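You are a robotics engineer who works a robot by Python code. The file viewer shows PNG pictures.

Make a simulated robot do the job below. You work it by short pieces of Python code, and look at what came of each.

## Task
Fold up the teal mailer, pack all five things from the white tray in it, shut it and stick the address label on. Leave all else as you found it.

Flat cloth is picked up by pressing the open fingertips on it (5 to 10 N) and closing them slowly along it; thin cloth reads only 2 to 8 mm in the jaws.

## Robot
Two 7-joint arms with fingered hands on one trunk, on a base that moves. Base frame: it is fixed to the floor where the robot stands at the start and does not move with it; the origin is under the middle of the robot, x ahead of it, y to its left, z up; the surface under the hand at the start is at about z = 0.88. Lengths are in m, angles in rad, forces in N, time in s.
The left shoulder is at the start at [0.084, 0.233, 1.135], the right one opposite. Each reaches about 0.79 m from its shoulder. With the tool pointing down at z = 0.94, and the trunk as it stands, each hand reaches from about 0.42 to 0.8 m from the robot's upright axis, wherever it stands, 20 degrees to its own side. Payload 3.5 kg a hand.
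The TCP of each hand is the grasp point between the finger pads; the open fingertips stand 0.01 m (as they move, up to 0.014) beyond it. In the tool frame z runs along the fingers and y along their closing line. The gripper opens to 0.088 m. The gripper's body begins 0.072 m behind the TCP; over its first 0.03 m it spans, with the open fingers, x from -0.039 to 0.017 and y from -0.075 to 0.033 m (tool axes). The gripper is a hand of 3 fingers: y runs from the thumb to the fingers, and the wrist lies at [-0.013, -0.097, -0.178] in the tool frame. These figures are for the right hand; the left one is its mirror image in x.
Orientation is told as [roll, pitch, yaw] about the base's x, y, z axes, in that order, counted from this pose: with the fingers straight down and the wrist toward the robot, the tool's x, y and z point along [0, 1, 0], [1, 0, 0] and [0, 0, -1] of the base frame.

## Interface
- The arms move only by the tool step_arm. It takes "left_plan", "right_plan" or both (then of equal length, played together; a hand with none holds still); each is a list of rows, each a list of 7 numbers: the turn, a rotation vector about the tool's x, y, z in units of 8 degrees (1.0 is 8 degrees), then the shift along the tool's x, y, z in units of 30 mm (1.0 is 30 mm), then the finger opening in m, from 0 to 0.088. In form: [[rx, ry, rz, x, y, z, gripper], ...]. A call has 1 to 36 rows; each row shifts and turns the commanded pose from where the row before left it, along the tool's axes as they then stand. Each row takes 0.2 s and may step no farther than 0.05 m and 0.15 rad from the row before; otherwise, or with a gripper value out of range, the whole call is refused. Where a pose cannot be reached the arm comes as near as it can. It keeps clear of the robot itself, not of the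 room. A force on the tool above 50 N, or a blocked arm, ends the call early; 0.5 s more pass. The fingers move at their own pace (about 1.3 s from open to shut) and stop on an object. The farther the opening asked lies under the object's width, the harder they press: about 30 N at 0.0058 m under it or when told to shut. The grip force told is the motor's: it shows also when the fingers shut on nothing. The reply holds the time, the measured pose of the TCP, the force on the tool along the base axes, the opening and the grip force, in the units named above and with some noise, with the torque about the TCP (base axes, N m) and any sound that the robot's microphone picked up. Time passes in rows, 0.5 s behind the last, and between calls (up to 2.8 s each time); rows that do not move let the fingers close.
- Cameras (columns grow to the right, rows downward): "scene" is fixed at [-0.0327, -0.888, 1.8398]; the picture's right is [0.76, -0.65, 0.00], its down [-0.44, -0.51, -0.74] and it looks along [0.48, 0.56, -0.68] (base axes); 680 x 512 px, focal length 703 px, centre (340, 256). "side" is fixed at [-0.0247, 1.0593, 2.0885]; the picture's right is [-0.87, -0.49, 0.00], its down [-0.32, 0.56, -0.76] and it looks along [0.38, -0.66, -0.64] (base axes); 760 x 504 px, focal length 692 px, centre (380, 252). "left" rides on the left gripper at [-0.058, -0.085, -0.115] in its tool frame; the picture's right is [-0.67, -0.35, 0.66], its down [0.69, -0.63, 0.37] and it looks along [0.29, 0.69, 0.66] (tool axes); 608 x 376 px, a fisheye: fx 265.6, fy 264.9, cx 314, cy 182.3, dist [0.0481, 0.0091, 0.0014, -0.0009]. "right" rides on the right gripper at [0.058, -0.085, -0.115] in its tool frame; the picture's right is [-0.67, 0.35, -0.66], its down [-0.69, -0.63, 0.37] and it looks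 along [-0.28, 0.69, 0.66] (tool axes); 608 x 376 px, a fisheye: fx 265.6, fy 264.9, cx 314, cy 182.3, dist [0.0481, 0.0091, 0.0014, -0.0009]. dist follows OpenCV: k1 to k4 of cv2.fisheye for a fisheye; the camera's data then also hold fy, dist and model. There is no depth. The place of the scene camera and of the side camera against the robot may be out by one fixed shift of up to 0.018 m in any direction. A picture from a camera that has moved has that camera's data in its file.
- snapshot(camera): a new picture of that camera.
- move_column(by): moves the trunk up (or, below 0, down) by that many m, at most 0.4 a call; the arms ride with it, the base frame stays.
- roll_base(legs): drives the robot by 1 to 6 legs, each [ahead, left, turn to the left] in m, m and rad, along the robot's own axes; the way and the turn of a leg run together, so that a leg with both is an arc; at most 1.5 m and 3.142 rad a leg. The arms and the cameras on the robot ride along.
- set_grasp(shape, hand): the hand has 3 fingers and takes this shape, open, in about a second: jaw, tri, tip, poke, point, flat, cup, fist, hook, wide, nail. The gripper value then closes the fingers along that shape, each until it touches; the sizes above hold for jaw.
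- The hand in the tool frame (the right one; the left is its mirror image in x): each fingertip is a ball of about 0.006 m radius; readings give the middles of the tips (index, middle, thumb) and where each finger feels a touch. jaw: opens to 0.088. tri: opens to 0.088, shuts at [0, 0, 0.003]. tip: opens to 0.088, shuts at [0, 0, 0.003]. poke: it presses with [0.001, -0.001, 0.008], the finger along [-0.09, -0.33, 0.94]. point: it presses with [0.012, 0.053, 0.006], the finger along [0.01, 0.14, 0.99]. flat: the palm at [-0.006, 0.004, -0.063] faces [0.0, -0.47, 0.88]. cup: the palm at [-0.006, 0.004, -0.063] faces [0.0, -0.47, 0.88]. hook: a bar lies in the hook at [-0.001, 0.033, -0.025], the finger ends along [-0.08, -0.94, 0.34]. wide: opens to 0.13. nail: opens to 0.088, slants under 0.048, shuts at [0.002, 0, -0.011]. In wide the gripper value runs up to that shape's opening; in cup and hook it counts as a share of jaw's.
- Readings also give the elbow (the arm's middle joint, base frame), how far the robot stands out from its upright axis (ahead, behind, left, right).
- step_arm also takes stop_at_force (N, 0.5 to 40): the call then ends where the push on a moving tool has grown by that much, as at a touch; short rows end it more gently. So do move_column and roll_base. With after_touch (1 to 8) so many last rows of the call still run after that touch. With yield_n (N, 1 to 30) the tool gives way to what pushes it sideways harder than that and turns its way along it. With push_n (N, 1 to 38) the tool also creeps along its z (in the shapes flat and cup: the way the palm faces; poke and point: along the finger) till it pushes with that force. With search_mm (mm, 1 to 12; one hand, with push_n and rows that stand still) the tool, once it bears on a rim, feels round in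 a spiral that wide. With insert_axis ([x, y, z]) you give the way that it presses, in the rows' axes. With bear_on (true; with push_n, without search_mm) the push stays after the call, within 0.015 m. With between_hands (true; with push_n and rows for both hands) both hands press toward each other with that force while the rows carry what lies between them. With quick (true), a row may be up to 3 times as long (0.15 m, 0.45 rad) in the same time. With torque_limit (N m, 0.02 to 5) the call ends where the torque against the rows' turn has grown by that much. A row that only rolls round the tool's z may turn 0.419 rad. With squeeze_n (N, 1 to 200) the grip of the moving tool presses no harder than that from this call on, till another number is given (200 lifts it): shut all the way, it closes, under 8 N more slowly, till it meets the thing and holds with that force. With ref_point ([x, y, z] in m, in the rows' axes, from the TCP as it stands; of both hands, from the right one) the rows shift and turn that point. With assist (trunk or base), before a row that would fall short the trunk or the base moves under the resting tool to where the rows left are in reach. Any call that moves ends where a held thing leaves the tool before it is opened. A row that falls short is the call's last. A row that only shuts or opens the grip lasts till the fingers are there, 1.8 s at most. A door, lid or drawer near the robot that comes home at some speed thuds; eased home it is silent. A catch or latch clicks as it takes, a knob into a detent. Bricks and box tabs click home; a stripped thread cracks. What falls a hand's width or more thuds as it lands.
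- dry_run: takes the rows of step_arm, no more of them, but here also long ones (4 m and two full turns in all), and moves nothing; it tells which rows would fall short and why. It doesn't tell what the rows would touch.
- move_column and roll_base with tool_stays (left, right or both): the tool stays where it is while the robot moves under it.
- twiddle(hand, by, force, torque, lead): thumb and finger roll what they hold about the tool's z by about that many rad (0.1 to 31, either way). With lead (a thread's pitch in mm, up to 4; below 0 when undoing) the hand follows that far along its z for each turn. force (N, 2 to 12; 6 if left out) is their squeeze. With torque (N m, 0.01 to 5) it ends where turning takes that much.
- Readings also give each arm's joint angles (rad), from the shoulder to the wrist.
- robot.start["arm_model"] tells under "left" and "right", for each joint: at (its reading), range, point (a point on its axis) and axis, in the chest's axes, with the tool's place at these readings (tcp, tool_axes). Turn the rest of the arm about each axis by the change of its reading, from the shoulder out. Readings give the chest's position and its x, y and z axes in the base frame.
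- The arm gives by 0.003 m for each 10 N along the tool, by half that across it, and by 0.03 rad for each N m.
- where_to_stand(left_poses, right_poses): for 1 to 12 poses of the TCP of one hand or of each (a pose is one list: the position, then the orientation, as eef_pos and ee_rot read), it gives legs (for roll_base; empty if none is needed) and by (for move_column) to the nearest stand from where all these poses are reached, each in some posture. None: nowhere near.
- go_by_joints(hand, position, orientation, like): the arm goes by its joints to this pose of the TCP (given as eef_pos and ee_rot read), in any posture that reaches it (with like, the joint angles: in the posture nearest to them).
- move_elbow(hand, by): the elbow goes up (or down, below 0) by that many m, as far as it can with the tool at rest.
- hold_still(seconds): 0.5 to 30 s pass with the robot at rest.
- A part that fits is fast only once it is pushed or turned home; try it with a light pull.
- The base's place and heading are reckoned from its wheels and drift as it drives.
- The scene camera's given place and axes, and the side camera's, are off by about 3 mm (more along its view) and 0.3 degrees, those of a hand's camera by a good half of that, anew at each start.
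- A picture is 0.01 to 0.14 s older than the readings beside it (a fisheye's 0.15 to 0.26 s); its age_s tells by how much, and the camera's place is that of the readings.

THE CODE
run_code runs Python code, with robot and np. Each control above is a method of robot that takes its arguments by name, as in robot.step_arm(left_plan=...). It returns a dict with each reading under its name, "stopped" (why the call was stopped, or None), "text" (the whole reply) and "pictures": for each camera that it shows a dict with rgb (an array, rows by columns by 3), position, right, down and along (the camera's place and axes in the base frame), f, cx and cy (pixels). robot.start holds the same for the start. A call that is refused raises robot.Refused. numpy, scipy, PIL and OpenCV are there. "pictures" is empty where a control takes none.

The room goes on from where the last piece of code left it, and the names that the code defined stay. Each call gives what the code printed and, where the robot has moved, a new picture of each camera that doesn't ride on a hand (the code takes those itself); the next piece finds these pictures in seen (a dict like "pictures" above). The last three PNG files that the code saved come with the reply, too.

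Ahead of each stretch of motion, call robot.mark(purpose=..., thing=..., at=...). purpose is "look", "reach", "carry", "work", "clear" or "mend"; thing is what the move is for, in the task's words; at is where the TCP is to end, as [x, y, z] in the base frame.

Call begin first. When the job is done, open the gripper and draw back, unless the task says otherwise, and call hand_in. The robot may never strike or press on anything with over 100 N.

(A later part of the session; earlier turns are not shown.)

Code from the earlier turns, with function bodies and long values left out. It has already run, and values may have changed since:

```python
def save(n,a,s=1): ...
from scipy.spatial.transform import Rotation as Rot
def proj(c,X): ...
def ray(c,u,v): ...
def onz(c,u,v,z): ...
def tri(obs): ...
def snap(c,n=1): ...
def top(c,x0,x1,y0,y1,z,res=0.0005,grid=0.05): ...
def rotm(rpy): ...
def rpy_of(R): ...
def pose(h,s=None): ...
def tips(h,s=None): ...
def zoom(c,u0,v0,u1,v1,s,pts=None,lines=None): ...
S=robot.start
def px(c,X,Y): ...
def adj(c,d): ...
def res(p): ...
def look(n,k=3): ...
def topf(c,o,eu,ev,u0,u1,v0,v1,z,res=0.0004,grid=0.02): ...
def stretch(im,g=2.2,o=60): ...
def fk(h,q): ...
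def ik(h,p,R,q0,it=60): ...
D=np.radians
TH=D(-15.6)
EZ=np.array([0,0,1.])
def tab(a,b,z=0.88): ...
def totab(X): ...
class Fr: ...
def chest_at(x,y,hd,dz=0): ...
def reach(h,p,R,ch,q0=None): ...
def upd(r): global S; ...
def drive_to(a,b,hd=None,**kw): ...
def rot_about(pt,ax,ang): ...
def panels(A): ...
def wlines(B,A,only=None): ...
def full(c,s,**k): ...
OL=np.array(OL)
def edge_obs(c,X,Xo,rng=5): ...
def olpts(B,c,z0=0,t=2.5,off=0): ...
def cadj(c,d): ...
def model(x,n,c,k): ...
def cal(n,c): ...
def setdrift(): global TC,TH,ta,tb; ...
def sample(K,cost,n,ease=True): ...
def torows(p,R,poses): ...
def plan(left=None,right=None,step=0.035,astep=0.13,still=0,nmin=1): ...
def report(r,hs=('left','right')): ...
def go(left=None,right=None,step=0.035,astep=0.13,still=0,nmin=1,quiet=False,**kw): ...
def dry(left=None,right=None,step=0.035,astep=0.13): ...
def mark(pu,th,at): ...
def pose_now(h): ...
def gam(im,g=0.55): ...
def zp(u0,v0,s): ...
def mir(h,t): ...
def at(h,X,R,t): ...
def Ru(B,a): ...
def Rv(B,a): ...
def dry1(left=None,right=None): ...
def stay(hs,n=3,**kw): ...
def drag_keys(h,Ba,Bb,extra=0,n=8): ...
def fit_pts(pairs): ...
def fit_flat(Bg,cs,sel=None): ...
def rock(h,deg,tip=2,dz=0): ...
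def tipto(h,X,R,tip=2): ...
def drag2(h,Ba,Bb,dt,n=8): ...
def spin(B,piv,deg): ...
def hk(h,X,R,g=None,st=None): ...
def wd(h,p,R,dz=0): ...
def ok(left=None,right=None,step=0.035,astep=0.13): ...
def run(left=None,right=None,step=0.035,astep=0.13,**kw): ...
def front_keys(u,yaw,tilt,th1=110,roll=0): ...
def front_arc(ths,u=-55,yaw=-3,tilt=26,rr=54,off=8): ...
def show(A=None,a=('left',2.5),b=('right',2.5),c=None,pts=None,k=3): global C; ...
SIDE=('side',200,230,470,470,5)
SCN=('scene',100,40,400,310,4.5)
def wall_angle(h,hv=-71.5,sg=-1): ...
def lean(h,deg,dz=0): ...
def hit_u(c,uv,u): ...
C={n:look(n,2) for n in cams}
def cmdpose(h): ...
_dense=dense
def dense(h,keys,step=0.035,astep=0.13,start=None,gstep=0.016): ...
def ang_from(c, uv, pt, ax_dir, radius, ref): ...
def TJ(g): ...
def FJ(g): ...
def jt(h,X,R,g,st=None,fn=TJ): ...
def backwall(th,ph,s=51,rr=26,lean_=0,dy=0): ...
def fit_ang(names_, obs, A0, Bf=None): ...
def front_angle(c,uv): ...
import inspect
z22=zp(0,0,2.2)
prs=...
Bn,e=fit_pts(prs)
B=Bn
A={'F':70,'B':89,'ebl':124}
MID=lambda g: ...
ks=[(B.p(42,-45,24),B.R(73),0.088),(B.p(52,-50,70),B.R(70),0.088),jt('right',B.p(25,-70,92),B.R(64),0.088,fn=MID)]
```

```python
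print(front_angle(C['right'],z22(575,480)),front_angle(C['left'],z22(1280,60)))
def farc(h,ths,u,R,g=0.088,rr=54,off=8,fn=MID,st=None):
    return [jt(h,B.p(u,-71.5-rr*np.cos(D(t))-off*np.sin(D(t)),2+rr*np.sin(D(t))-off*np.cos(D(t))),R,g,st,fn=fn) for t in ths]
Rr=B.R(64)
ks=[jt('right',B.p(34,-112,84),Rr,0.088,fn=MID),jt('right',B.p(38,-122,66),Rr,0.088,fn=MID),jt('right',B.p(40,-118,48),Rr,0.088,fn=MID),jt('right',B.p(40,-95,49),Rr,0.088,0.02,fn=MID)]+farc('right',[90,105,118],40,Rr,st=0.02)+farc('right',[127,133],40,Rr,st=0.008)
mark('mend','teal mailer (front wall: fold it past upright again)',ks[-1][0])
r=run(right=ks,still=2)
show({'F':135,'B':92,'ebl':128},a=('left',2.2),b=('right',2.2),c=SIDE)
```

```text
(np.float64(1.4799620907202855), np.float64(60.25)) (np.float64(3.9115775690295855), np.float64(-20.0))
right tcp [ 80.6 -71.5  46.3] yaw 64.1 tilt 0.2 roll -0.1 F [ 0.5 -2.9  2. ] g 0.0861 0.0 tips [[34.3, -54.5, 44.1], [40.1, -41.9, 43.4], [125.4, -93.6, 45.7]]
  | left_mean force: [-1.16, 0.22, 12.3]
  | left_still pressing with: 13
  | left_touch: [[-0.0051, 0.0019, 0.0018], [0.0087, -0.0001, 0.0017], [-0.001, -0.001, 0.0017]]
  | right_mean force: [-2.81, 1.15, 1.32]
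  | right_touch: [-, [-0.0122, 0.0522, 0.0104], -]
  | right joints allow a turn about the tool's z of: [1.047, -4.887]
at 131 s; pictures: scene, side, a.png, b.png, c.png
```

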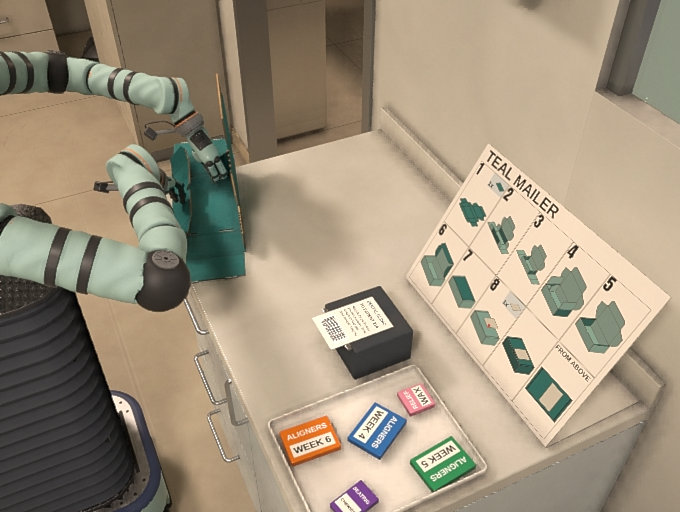

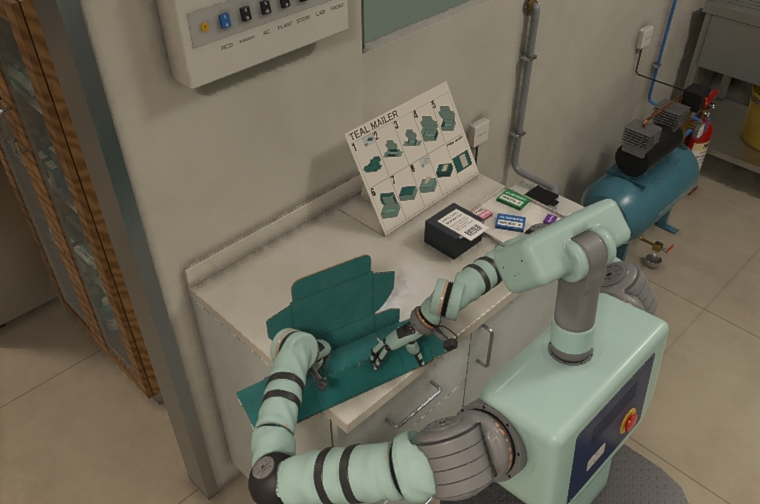

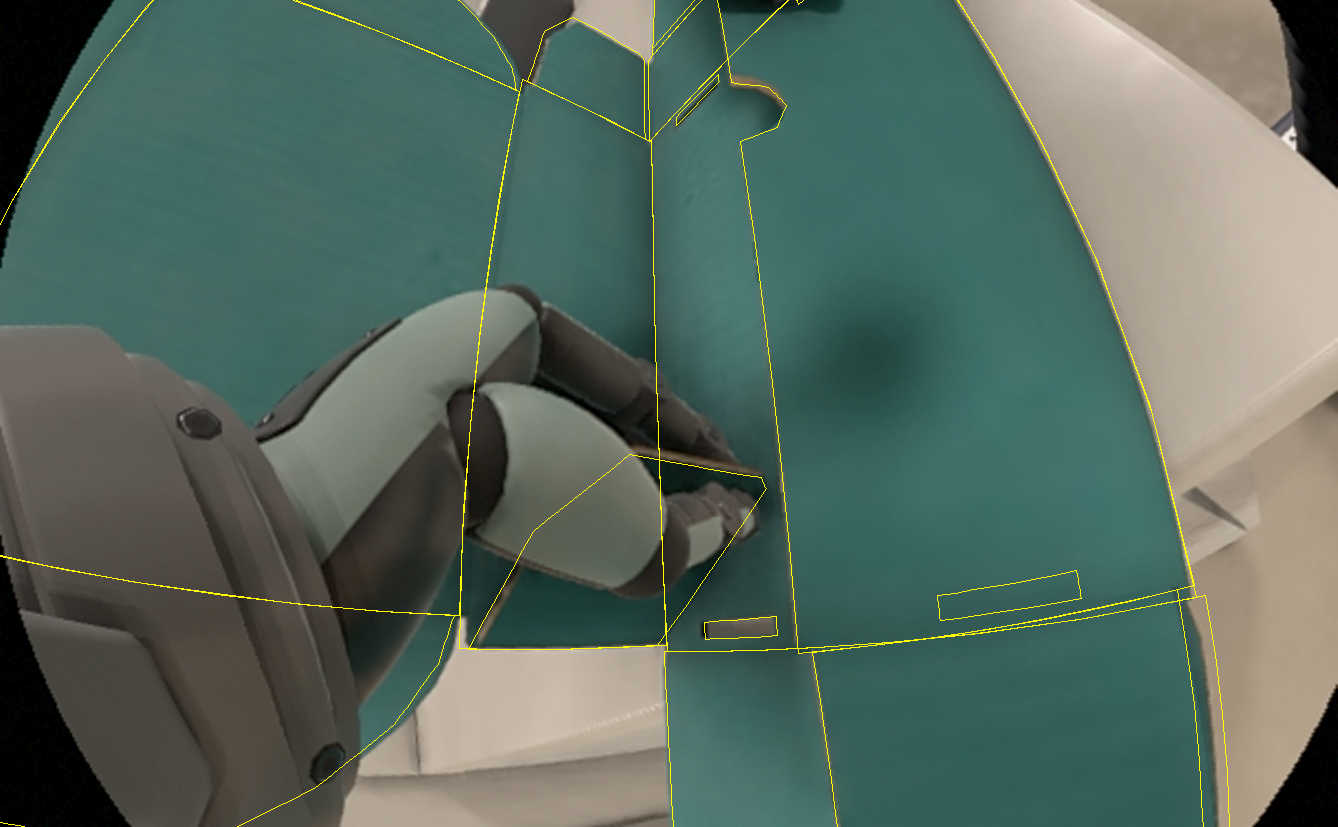

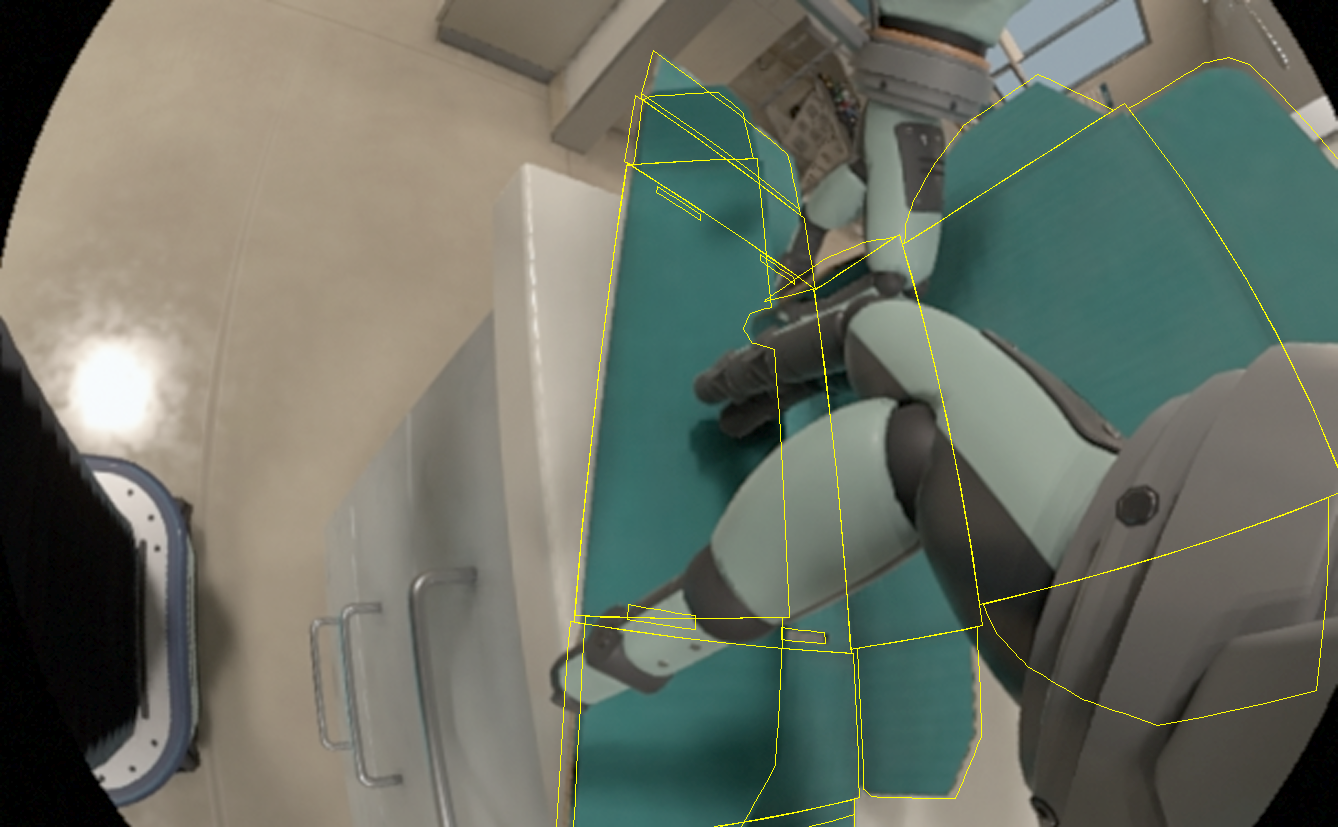

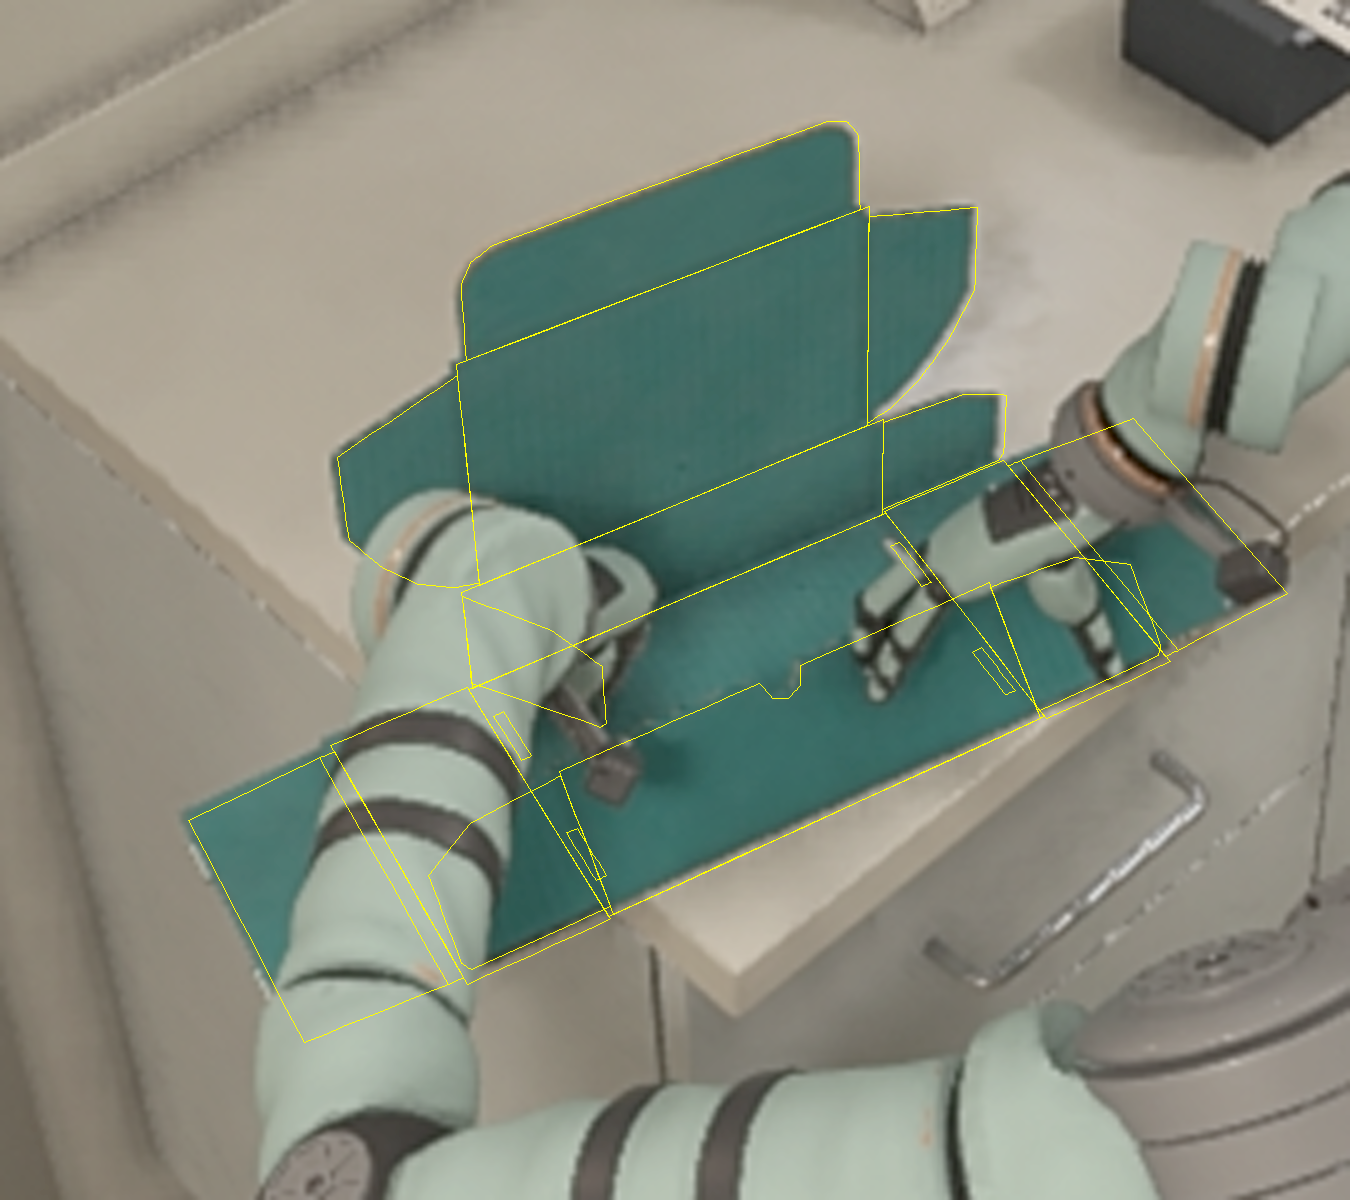

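```python
Rr=B.R(64); Re=B.R(55)
ks=farc('right',[136.5],40,Rr,st=0.003)+farc('right',[120,100],40,Rr,st=0.02)+[jt('right',B.p(55,-98,47),Rr,0.088,0.025,fn=MID),jt('right',B.p(100,-112,38),B.R(60),0.088,fn=MID),jt('right',B.p(158,-112,28),Re,0.088,fn=MID)]
mark('reach','teal mailer (right front ear)',ks[-1][0])
r=run(right=ks)
show({'F':76,'B':92,'ebl':128,'efr':-7,'efl':-7},a=('left',2.2),b=('right',2.2),c=SIDE)
```

```text
DRY: right hand would fall short: row 8, 9 (row 8: the arm would meet the robot's body; short by 0.008 m and 0.017 rad; the last pose is in reach with the trunk moved by 0.05 m; with assist the robot looks for a place from which the rows are in reach)
right fingertips at the last pose, as now bent (base frame): [[0.355, 0.149, 0.91], [0.36, 0.136, 0.909], [0.266, 0.104, 0.911]]
Traceback (most recent call last):
  File "code62", line 4, in <module>
    r=run(right=ks)
  File "code33", line 17, in run
    if not ok(left,right,step,astep): raise RuntimeError('not in reach')
                                      ^^^^^^^^^^^^^^^^^^^^^^^^^^^^^^^^^^
RuntimeError: not in reach
at 131 s; pictures: scene, side
```

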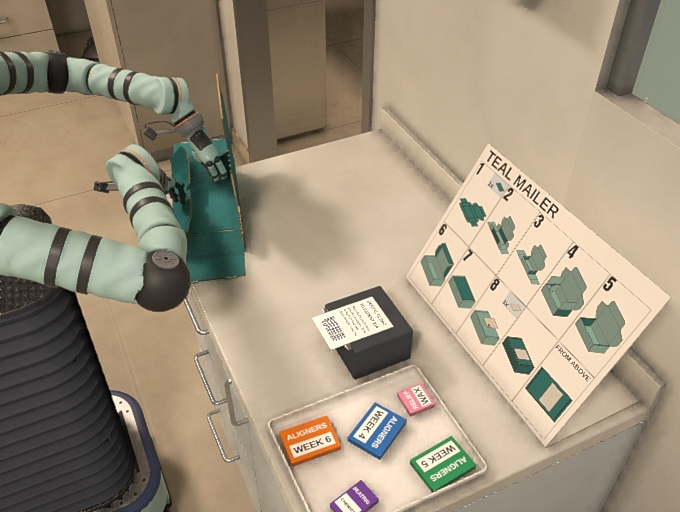

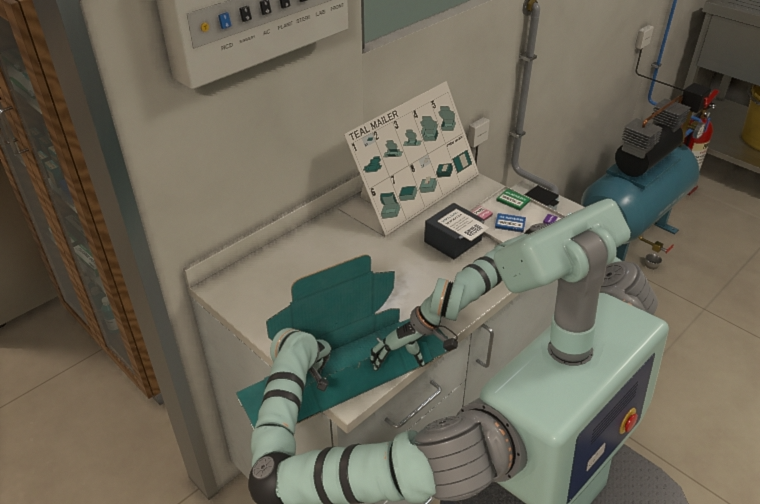

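```python
for yaw in (55,70,85,100):
    for tilt in (0,-15):
        k=jt('right',B.p(158,-112,28),B.R(yaw,tilt),0.088,fn=MID); print(yaw,tilt,round(wd('right',k[0],k[1]),3))
# capsule model of the two open fingers (right hand, tool frame): points, radii
FCAP=[([-0.009,0.0505,0.0025],0.0068),([-0.010,0.053,-0.008],0.0075),([-0.011,0.054,-0.018],0.008),([-0.012,0.050,-0.032],0.0085),([0.005,0.049,0.002],0.0068),([0.0065,0.052,-0.008],0.0075),([0.008,0.053,-0.018],0.008),([0.009,0.049,-0.032],0.0085)]
def ear_key(h,side,fb,phi,R,wall=90,rad=50,w=28,st=None,g=0.088,gap=0):
    """pose in which the finger backs hold the ear (side +1 right/-1 left, fb 'f' or 'b') at angle phi"""
    sg=-1 if fb=='f' else 1
    up=sg*np.cos(D(wall))*B.v+np.sin(D(wall))*EZ; inn=-sg*np.sin(D(wall))*B.v+np.cos(D(wall))*EZ; out=side*B.u
    e=np.cos(D(phi))*out+np.sin(D(phi))*inn; n=-np.sin(D(phi))*out+np.cos(D(phi))*inn
    H=B.p(side*106,sg*71.5,1.5)
    Q=np.array([R@mir(h,q) for q,_ in FCAP]); rr=np.array([r_ for _,r_ in FCAP])
    sup=(Q@n+rr).max()+0.0015+gap/1000; mid=(Q[0]+Q[4])/2
    # solve p: (p-H).n=-sup ; (p+mid-H).e=rad ; (p+mid)_z=w
    p=np.linalg.solve(np.array([n,e,EZ]),[H@n-sup,(H-mid)@e+rad/1000,0.88+w/1000-mid[2]])
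    return (p,R,g) if st is None else (p,R,g,st)
for phi,yaw in [(-7,85),(20,82),(50,75),(80,68),(110,60),(135,55)]:
    k=ear_key('right',1,'f',phi,B.R(yaw),wall=76); print(phi,B.inv(k[0]+k[1]@MID(0)).round(0),round(wd('right',k[0],k[1]),3))
```

```text
55 0 0.216
55 -15 0.247
70 0 0.233
70 -15 0.257
85 0 0.26
85 -15 0.274
100 0 0.294
100 -15 0.295
-7 [ 152. -106.   28.] 0.268
20 [162. -79.  28.] 0.281
50 [155. -45.  28.] 0.298
80 [132. -23.  28.] 0.312
110 [108. -17.  28.] 0.316
135 [ 86. -24.  28.] 0.318
at 131 s; pictures: none, as the robot has not moved
```

```python
Rr=B.R(64)
ks=farc('right',[136.5],40,Rr,st=0.003)+farc('right',[120,100],40,Rr,st=0.02)+[jt('right',B.p(55,-98,47),B.R(68),0.088,0.025,fn=MID),jt('right',B.p(100,-112,38),B.R(77),0.088,fn=MID),jt('right',B.p(152,-113,28),B.R(85),0.088,fn=MID)]
mark('reach','teal mailer (right front ear)',ks[-1][0])
r=run(right=ks)
show({'F':76,'B':92,'ebl':128,'efr':-7,'efl':-7},a=('left',2.2),b=('right',2.2),c=SIDE)
```

```text
right tcp [ 202.8 -125.6   32. ] yaw 85.0 tilt 0.2 roll 0.1 F [-0.7 -0.4 -0.1] g 0.0861 0.0 tips [[153.4, -126.3, 29.9], [154.3, -111.5, 29.3], [252.4, -130.2, 31.5]]
  | left_still pressing with: 13
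  | left_touch: [[-0.0047, 0.0012, 0.0011], [0.0081, 0.0004, 0.0019], [-0.001, -0.0009, 0.0003]]
  | right joints allow a turn about the tool's z of: [0.175, -4.712]
at 133 s; pictures: scene, side, a.png, b.png, c.png
```

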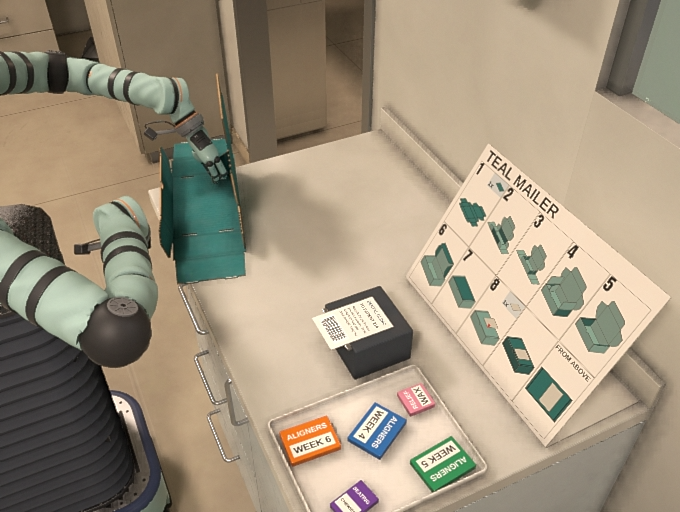

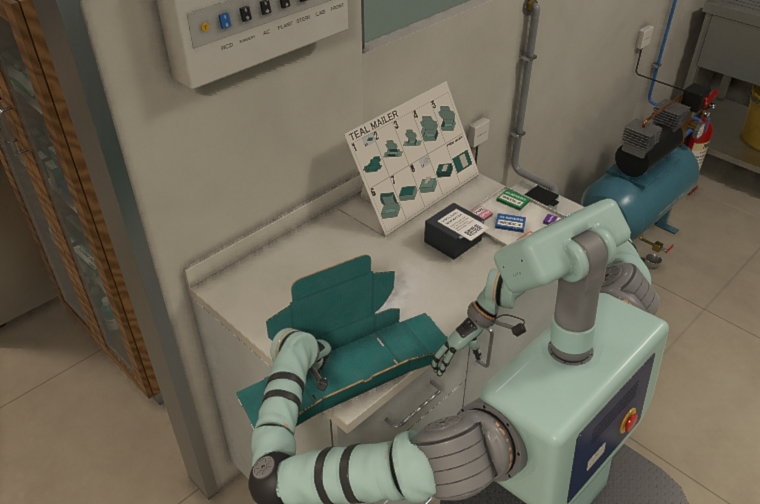

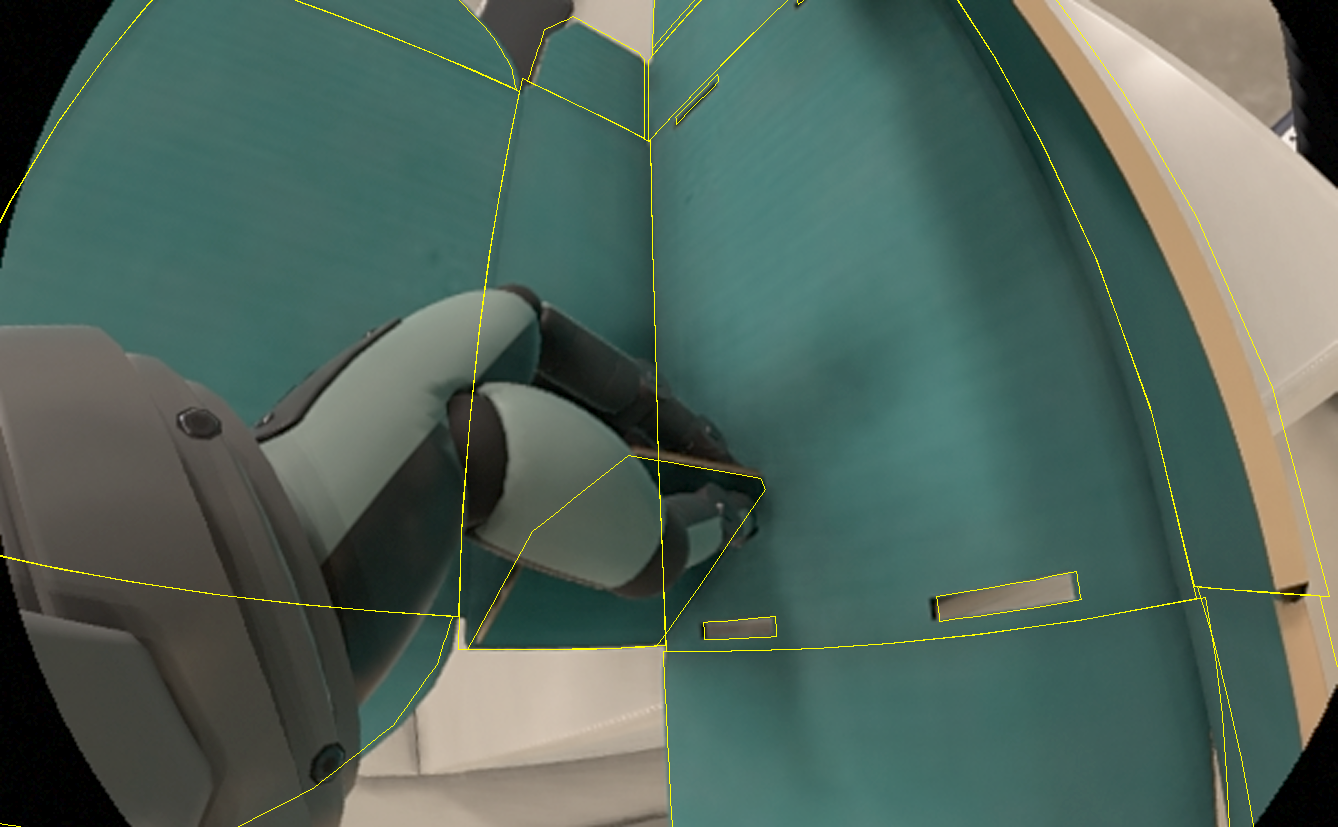

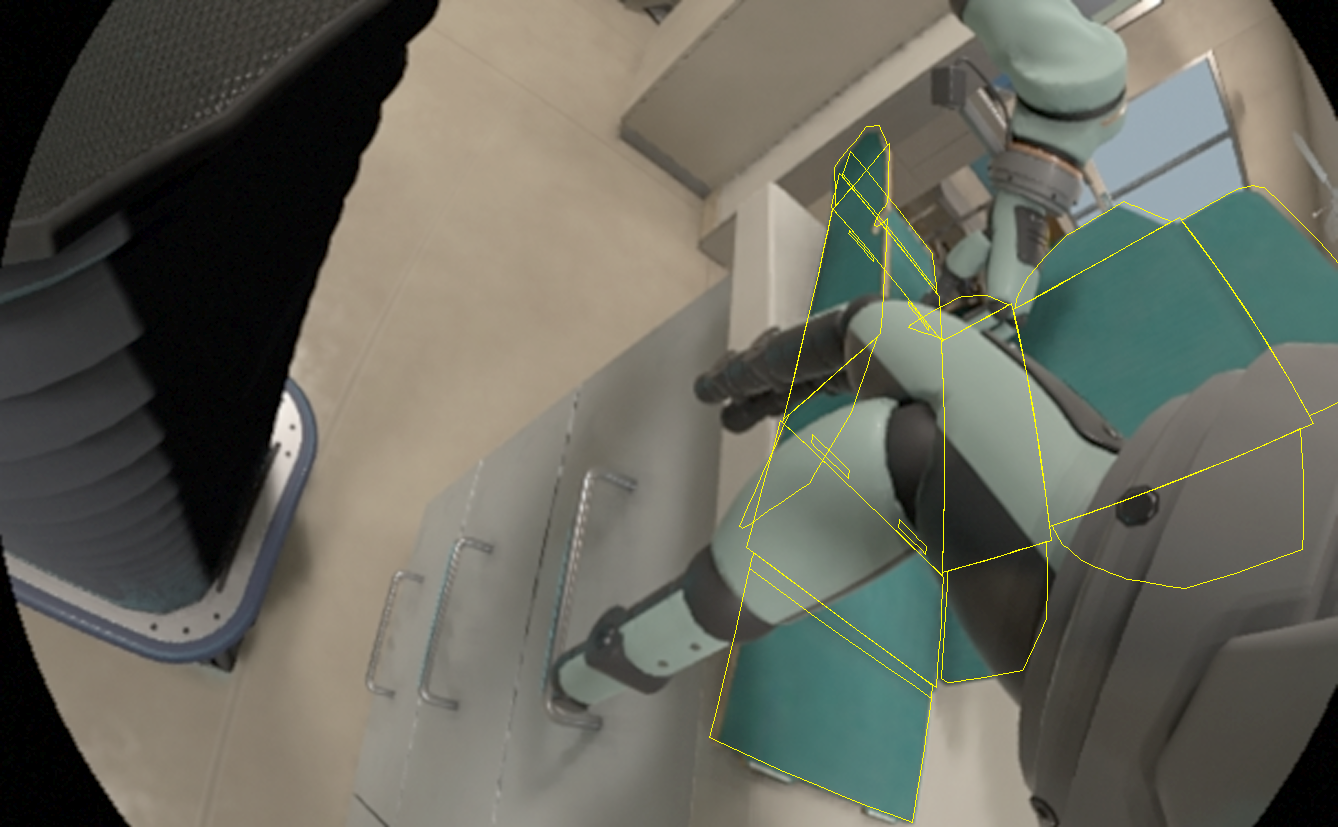

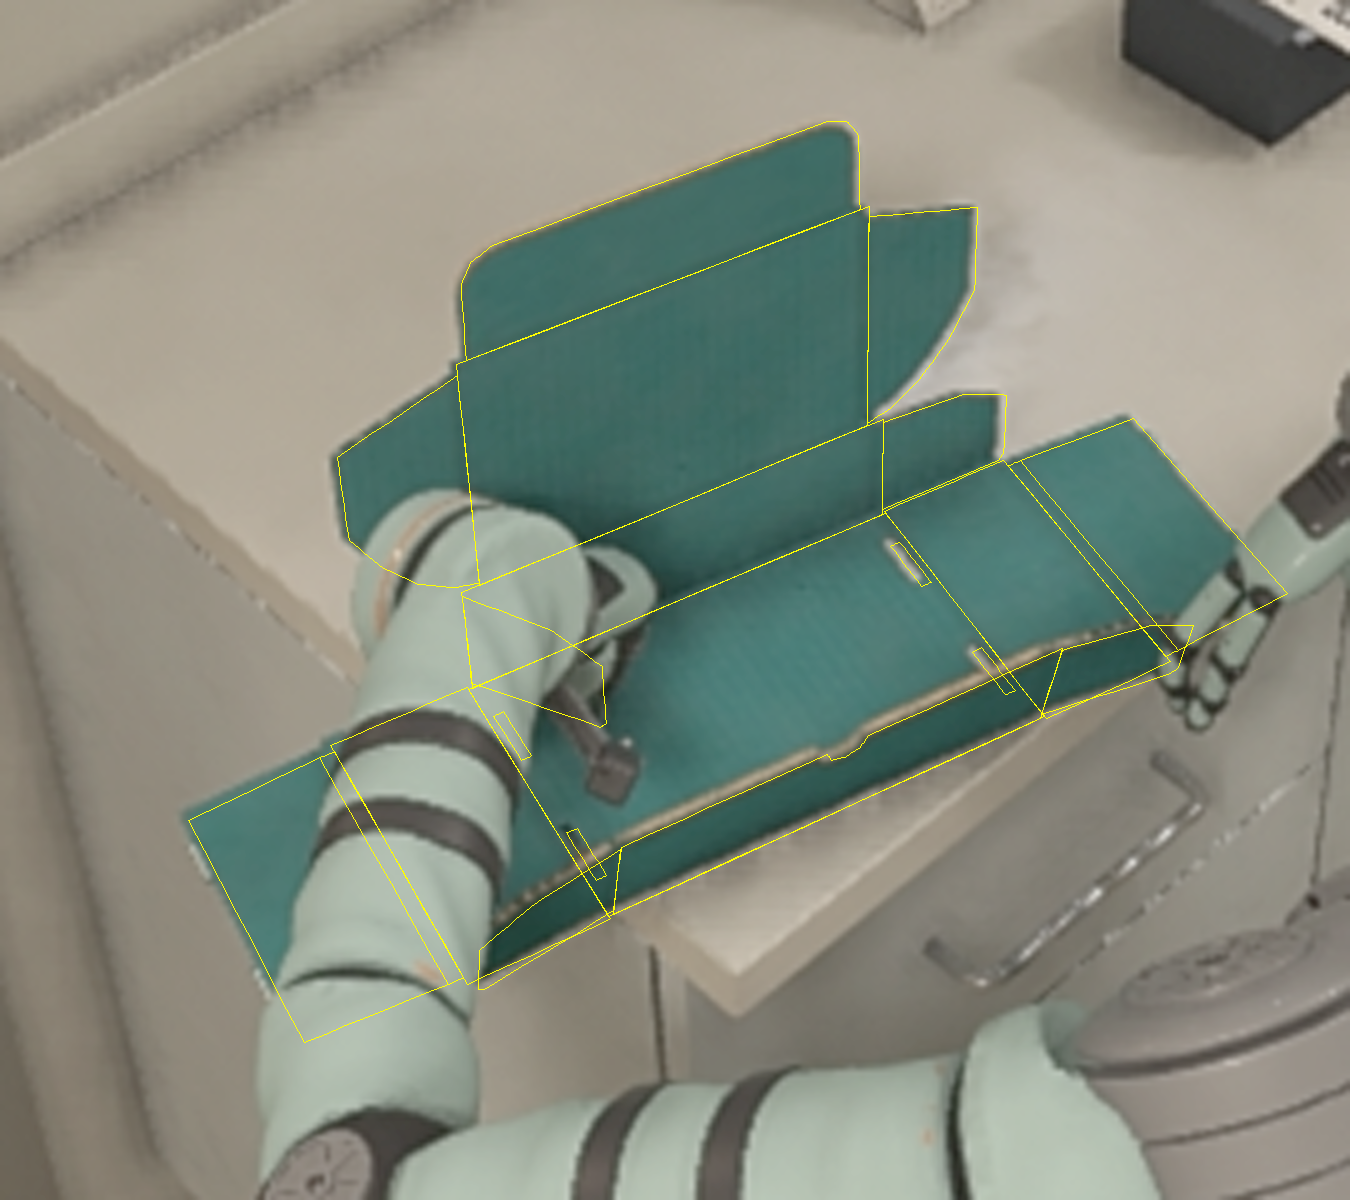

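```python
def lead(R,d,deg):
    """lean the tool so that its tips lead along the horizontal direction d"""
    d=np.array([d[0],d[1],0.]); d/=np.linalg.norm(d)
    return Rot.from_rotvec(np.cross(-EZ,d)*D(deg)).as_matrix()@R
nf=lambda phi:-np.sin(D(phi))*B.u+np.cos(D(phi))*B.v
ks=[ear_key('right',1,'f',phi,lead(B.R(yaw),nf(135),ld),wall=wl,rad=rad,w=w,st=st) for phi,yaw,ld,wl,rad,w,st in
    [(0,84,0,80,46,27,0.02),(25,81,0,83,45,26,0.022),(50,76,0,82,44,25,0.022),(75,70,2,80,44,24,0.022),(100,64,5,78,47,23,0.02),(118,60,7,78,50,23,0.015),(131,57,8,78,53,23,0.01)]]
mark('work','teal mailer (fold the right front ear in)',ks[-1][0])
r=run(right=ks,still=2)
show({'F':78,'B':92,'ebl':128,'efr':131},a=('left',2.2),b=('right',2.2),c=SIDE)
```

```text
right tcp [122.2 -53.9  23.5] yaw 56.6 tilt 1.3 roll 8.0 F [ 0.1  0.4 -0.2] g 0.0842 0.0 tips [[79.3, -31.7, 22.6], [85.9, -18.8, 20.5], [163.7, -81.6, 22.0]]
  | left_mean force: [-2.37, 0.99, 13.47]
  | left_still pressing with: 13
  | left_touch: [[-0.0056, 0.0021, 0.0019], [0.0091, 0.0005, 0.0015], [-0.0011, -0.001, 0.001]]
  | right_mean force: [-0.09, -0.71, -0.05]
  | right_touch: [[0.0089, 0.0532, 0.0046], -, -]
  | right joints allow a turn about the tool's z of: [1.222, -4.887]
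at 137 s; pictures: scene, side, a.png, b.png, c.png
```

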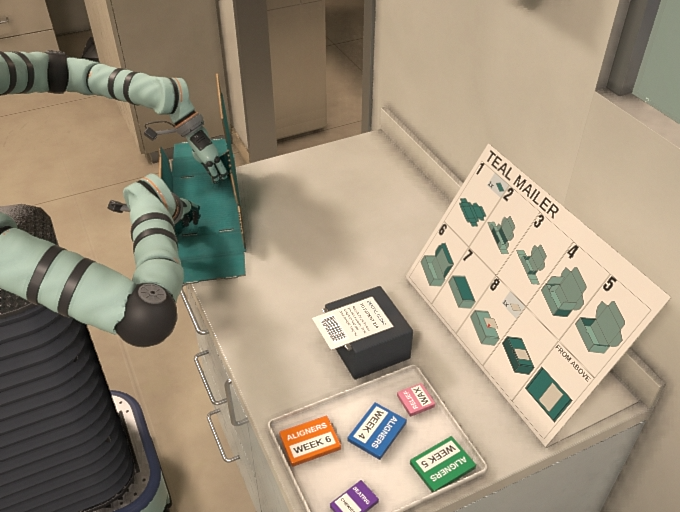

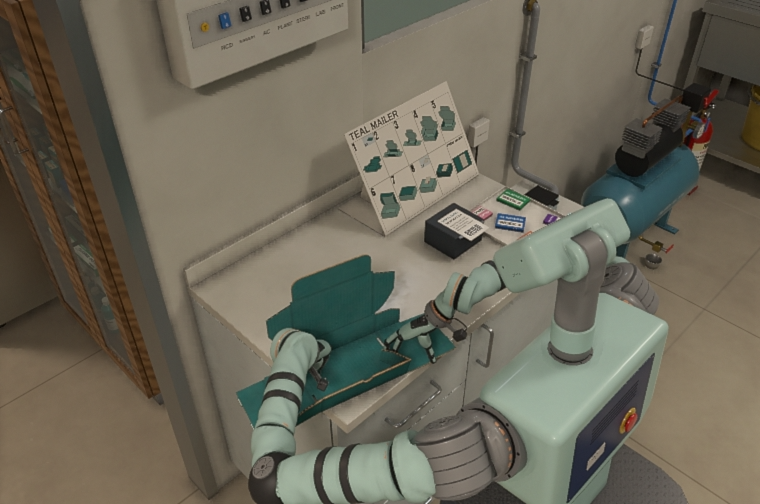

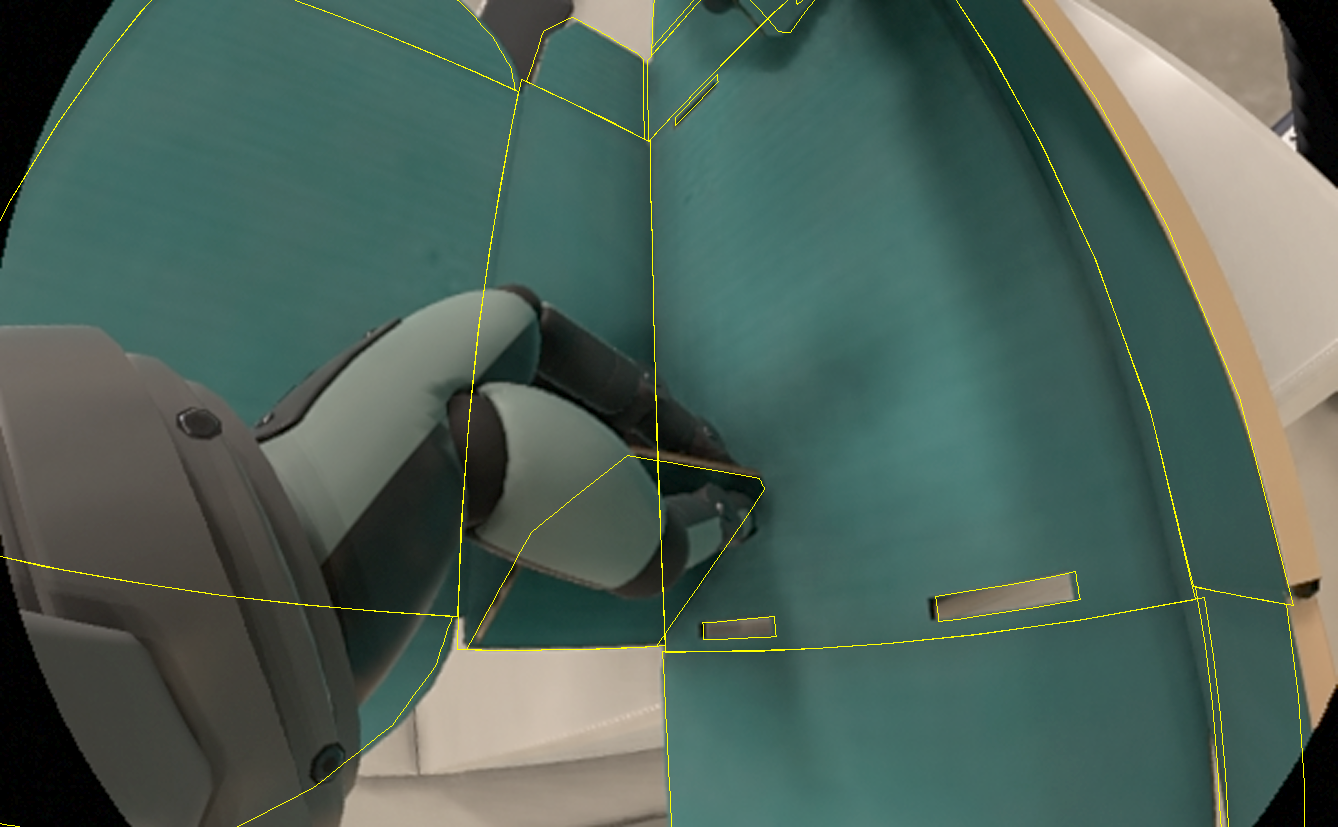

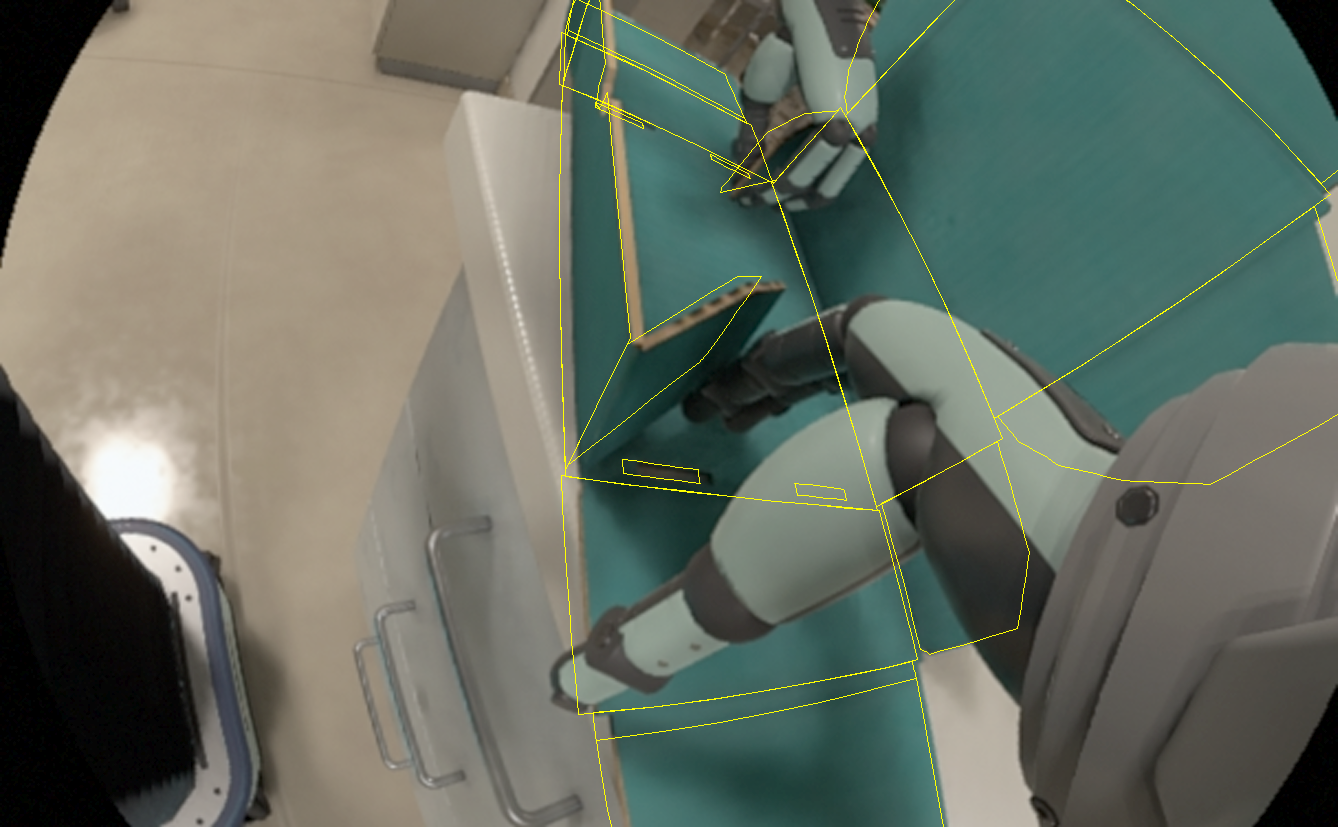

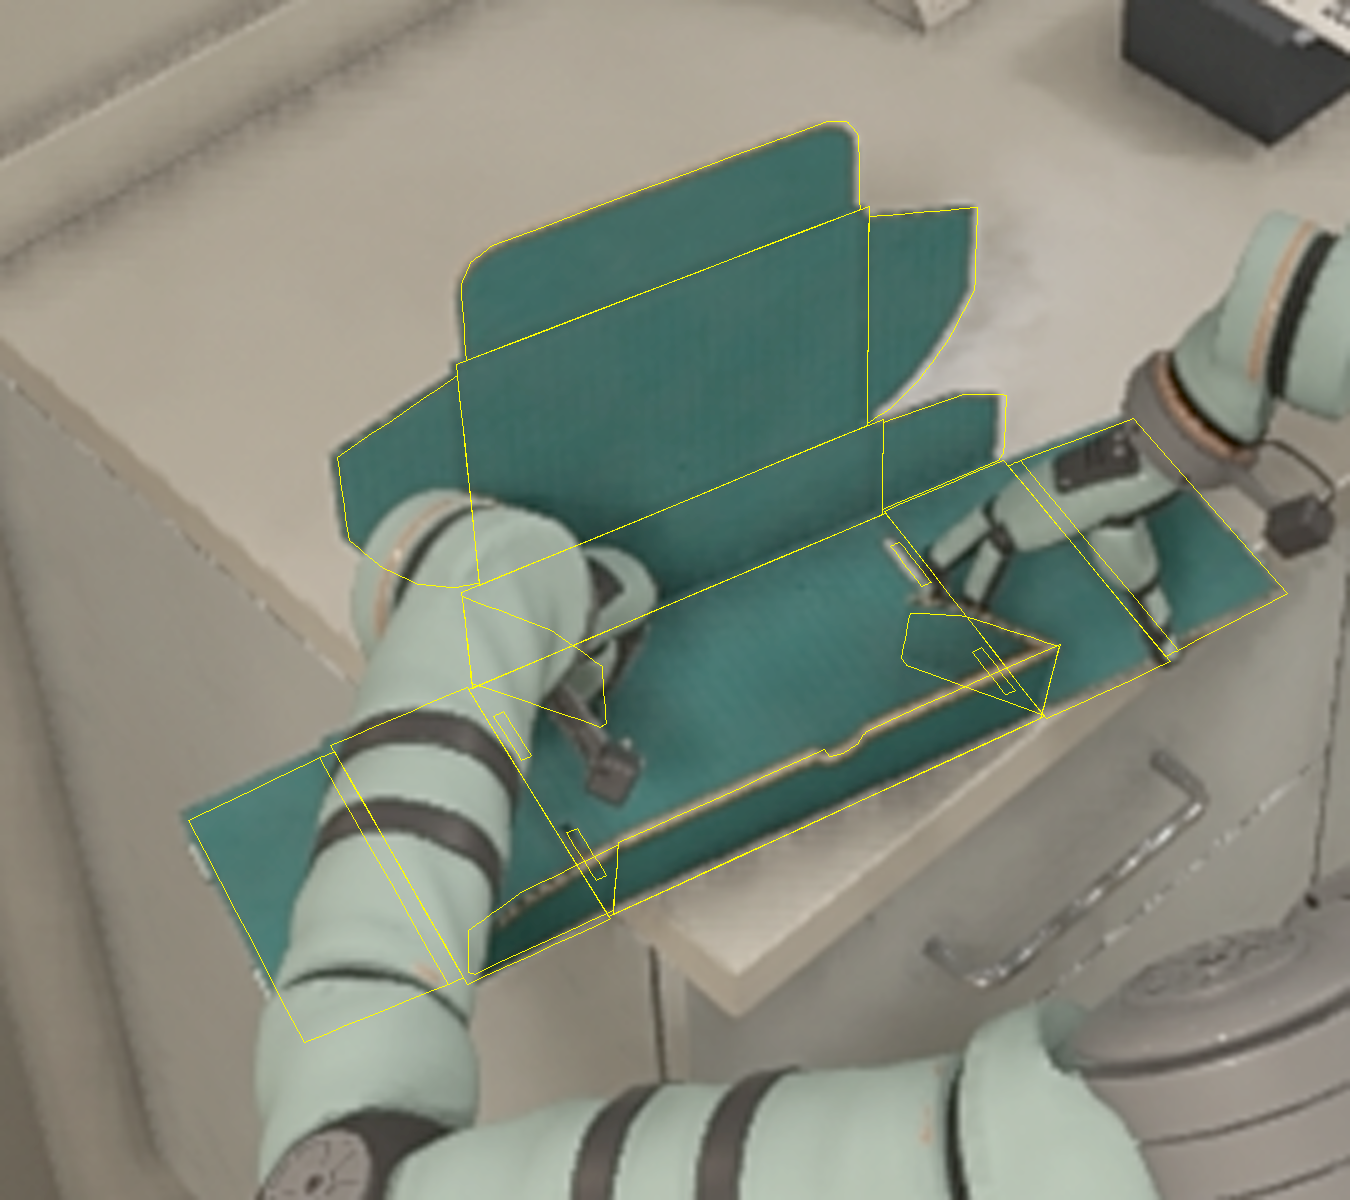

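```python
R8=lead(B.R(57),nf(135),8)
ks=[ear_key('right',1,'f',143,R8,wall=77,rad=55,w=23,st=0.006),ear_key('right',1,'f',115,R8,wall=77,rad=54,w=24,st=0.02),
    jt('right',B.p(140,-8,27),lead(B.R(57),nf(135),4),0.088,0.03,fn=MID),jt('right',B.p(190,45,28),B.R(57),0.088,fn=MID),jt('right',B.p(192,85,28),B.R(57),0.088,fn=MID),jt('right',B.p(172,98,28),B.R(57),0.088,0.025,fn=MID)]
mark('reach','teal mailer (right back ear)',ks[-1][0])
r=run(right=ks)
kb=[ear_key('right',1,'b',phi,B.R(yaw),wall=92,rad=rad,w=26,st=st) for phi,yaw,rad,st in [(0,57,57,0.02),(25,57,55,0.022),(50,56,52,0.022),(75,55,50,0.022),(100,53,49,0.022),(120,50,48,0.018),(134,48,48,0.01)]]
for k in kb: print(B.inv(k[0]+k[1]@MID(0)).round(0))
show({'F':77,'B':92,'ebl':128,'efr':76},a=('left',2.2),b=('right',2.2),c=SIDE)
```

```text
right tcp [215.2  64.   32.7] yaw 56.9 tilt 0.1 roll -0.1 F [ 7.6 -0.1  2.4] g 0.0865 0.0 tips [[177.5, 84.4, 28.9], [179.0, 99.3, 30.0], [256.8, 36.5, 32.2]]
  | left_still pressing with: 13
  | left_touch: [[-0.0053, 0.002, 0.0008], [0.0092, 0.0004, 0.0016], [0.0001, -0.0011, 0.001]]
  | right_touch: [[0.0071, 0.0493, 0.0008], -, -]
  | right joints allow a turn about the tool's z of: [1.571, -4.538]
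[166.  95.  26.]
[167.  72.  26.]
[158.  50.  26.]
[141.  33.  26.]
[118.  25.  26.]
[99. 27. 26.]
[87. 32. 26.]
at 139 s; pictures: scene, side, a.png, b.png, c.png
```

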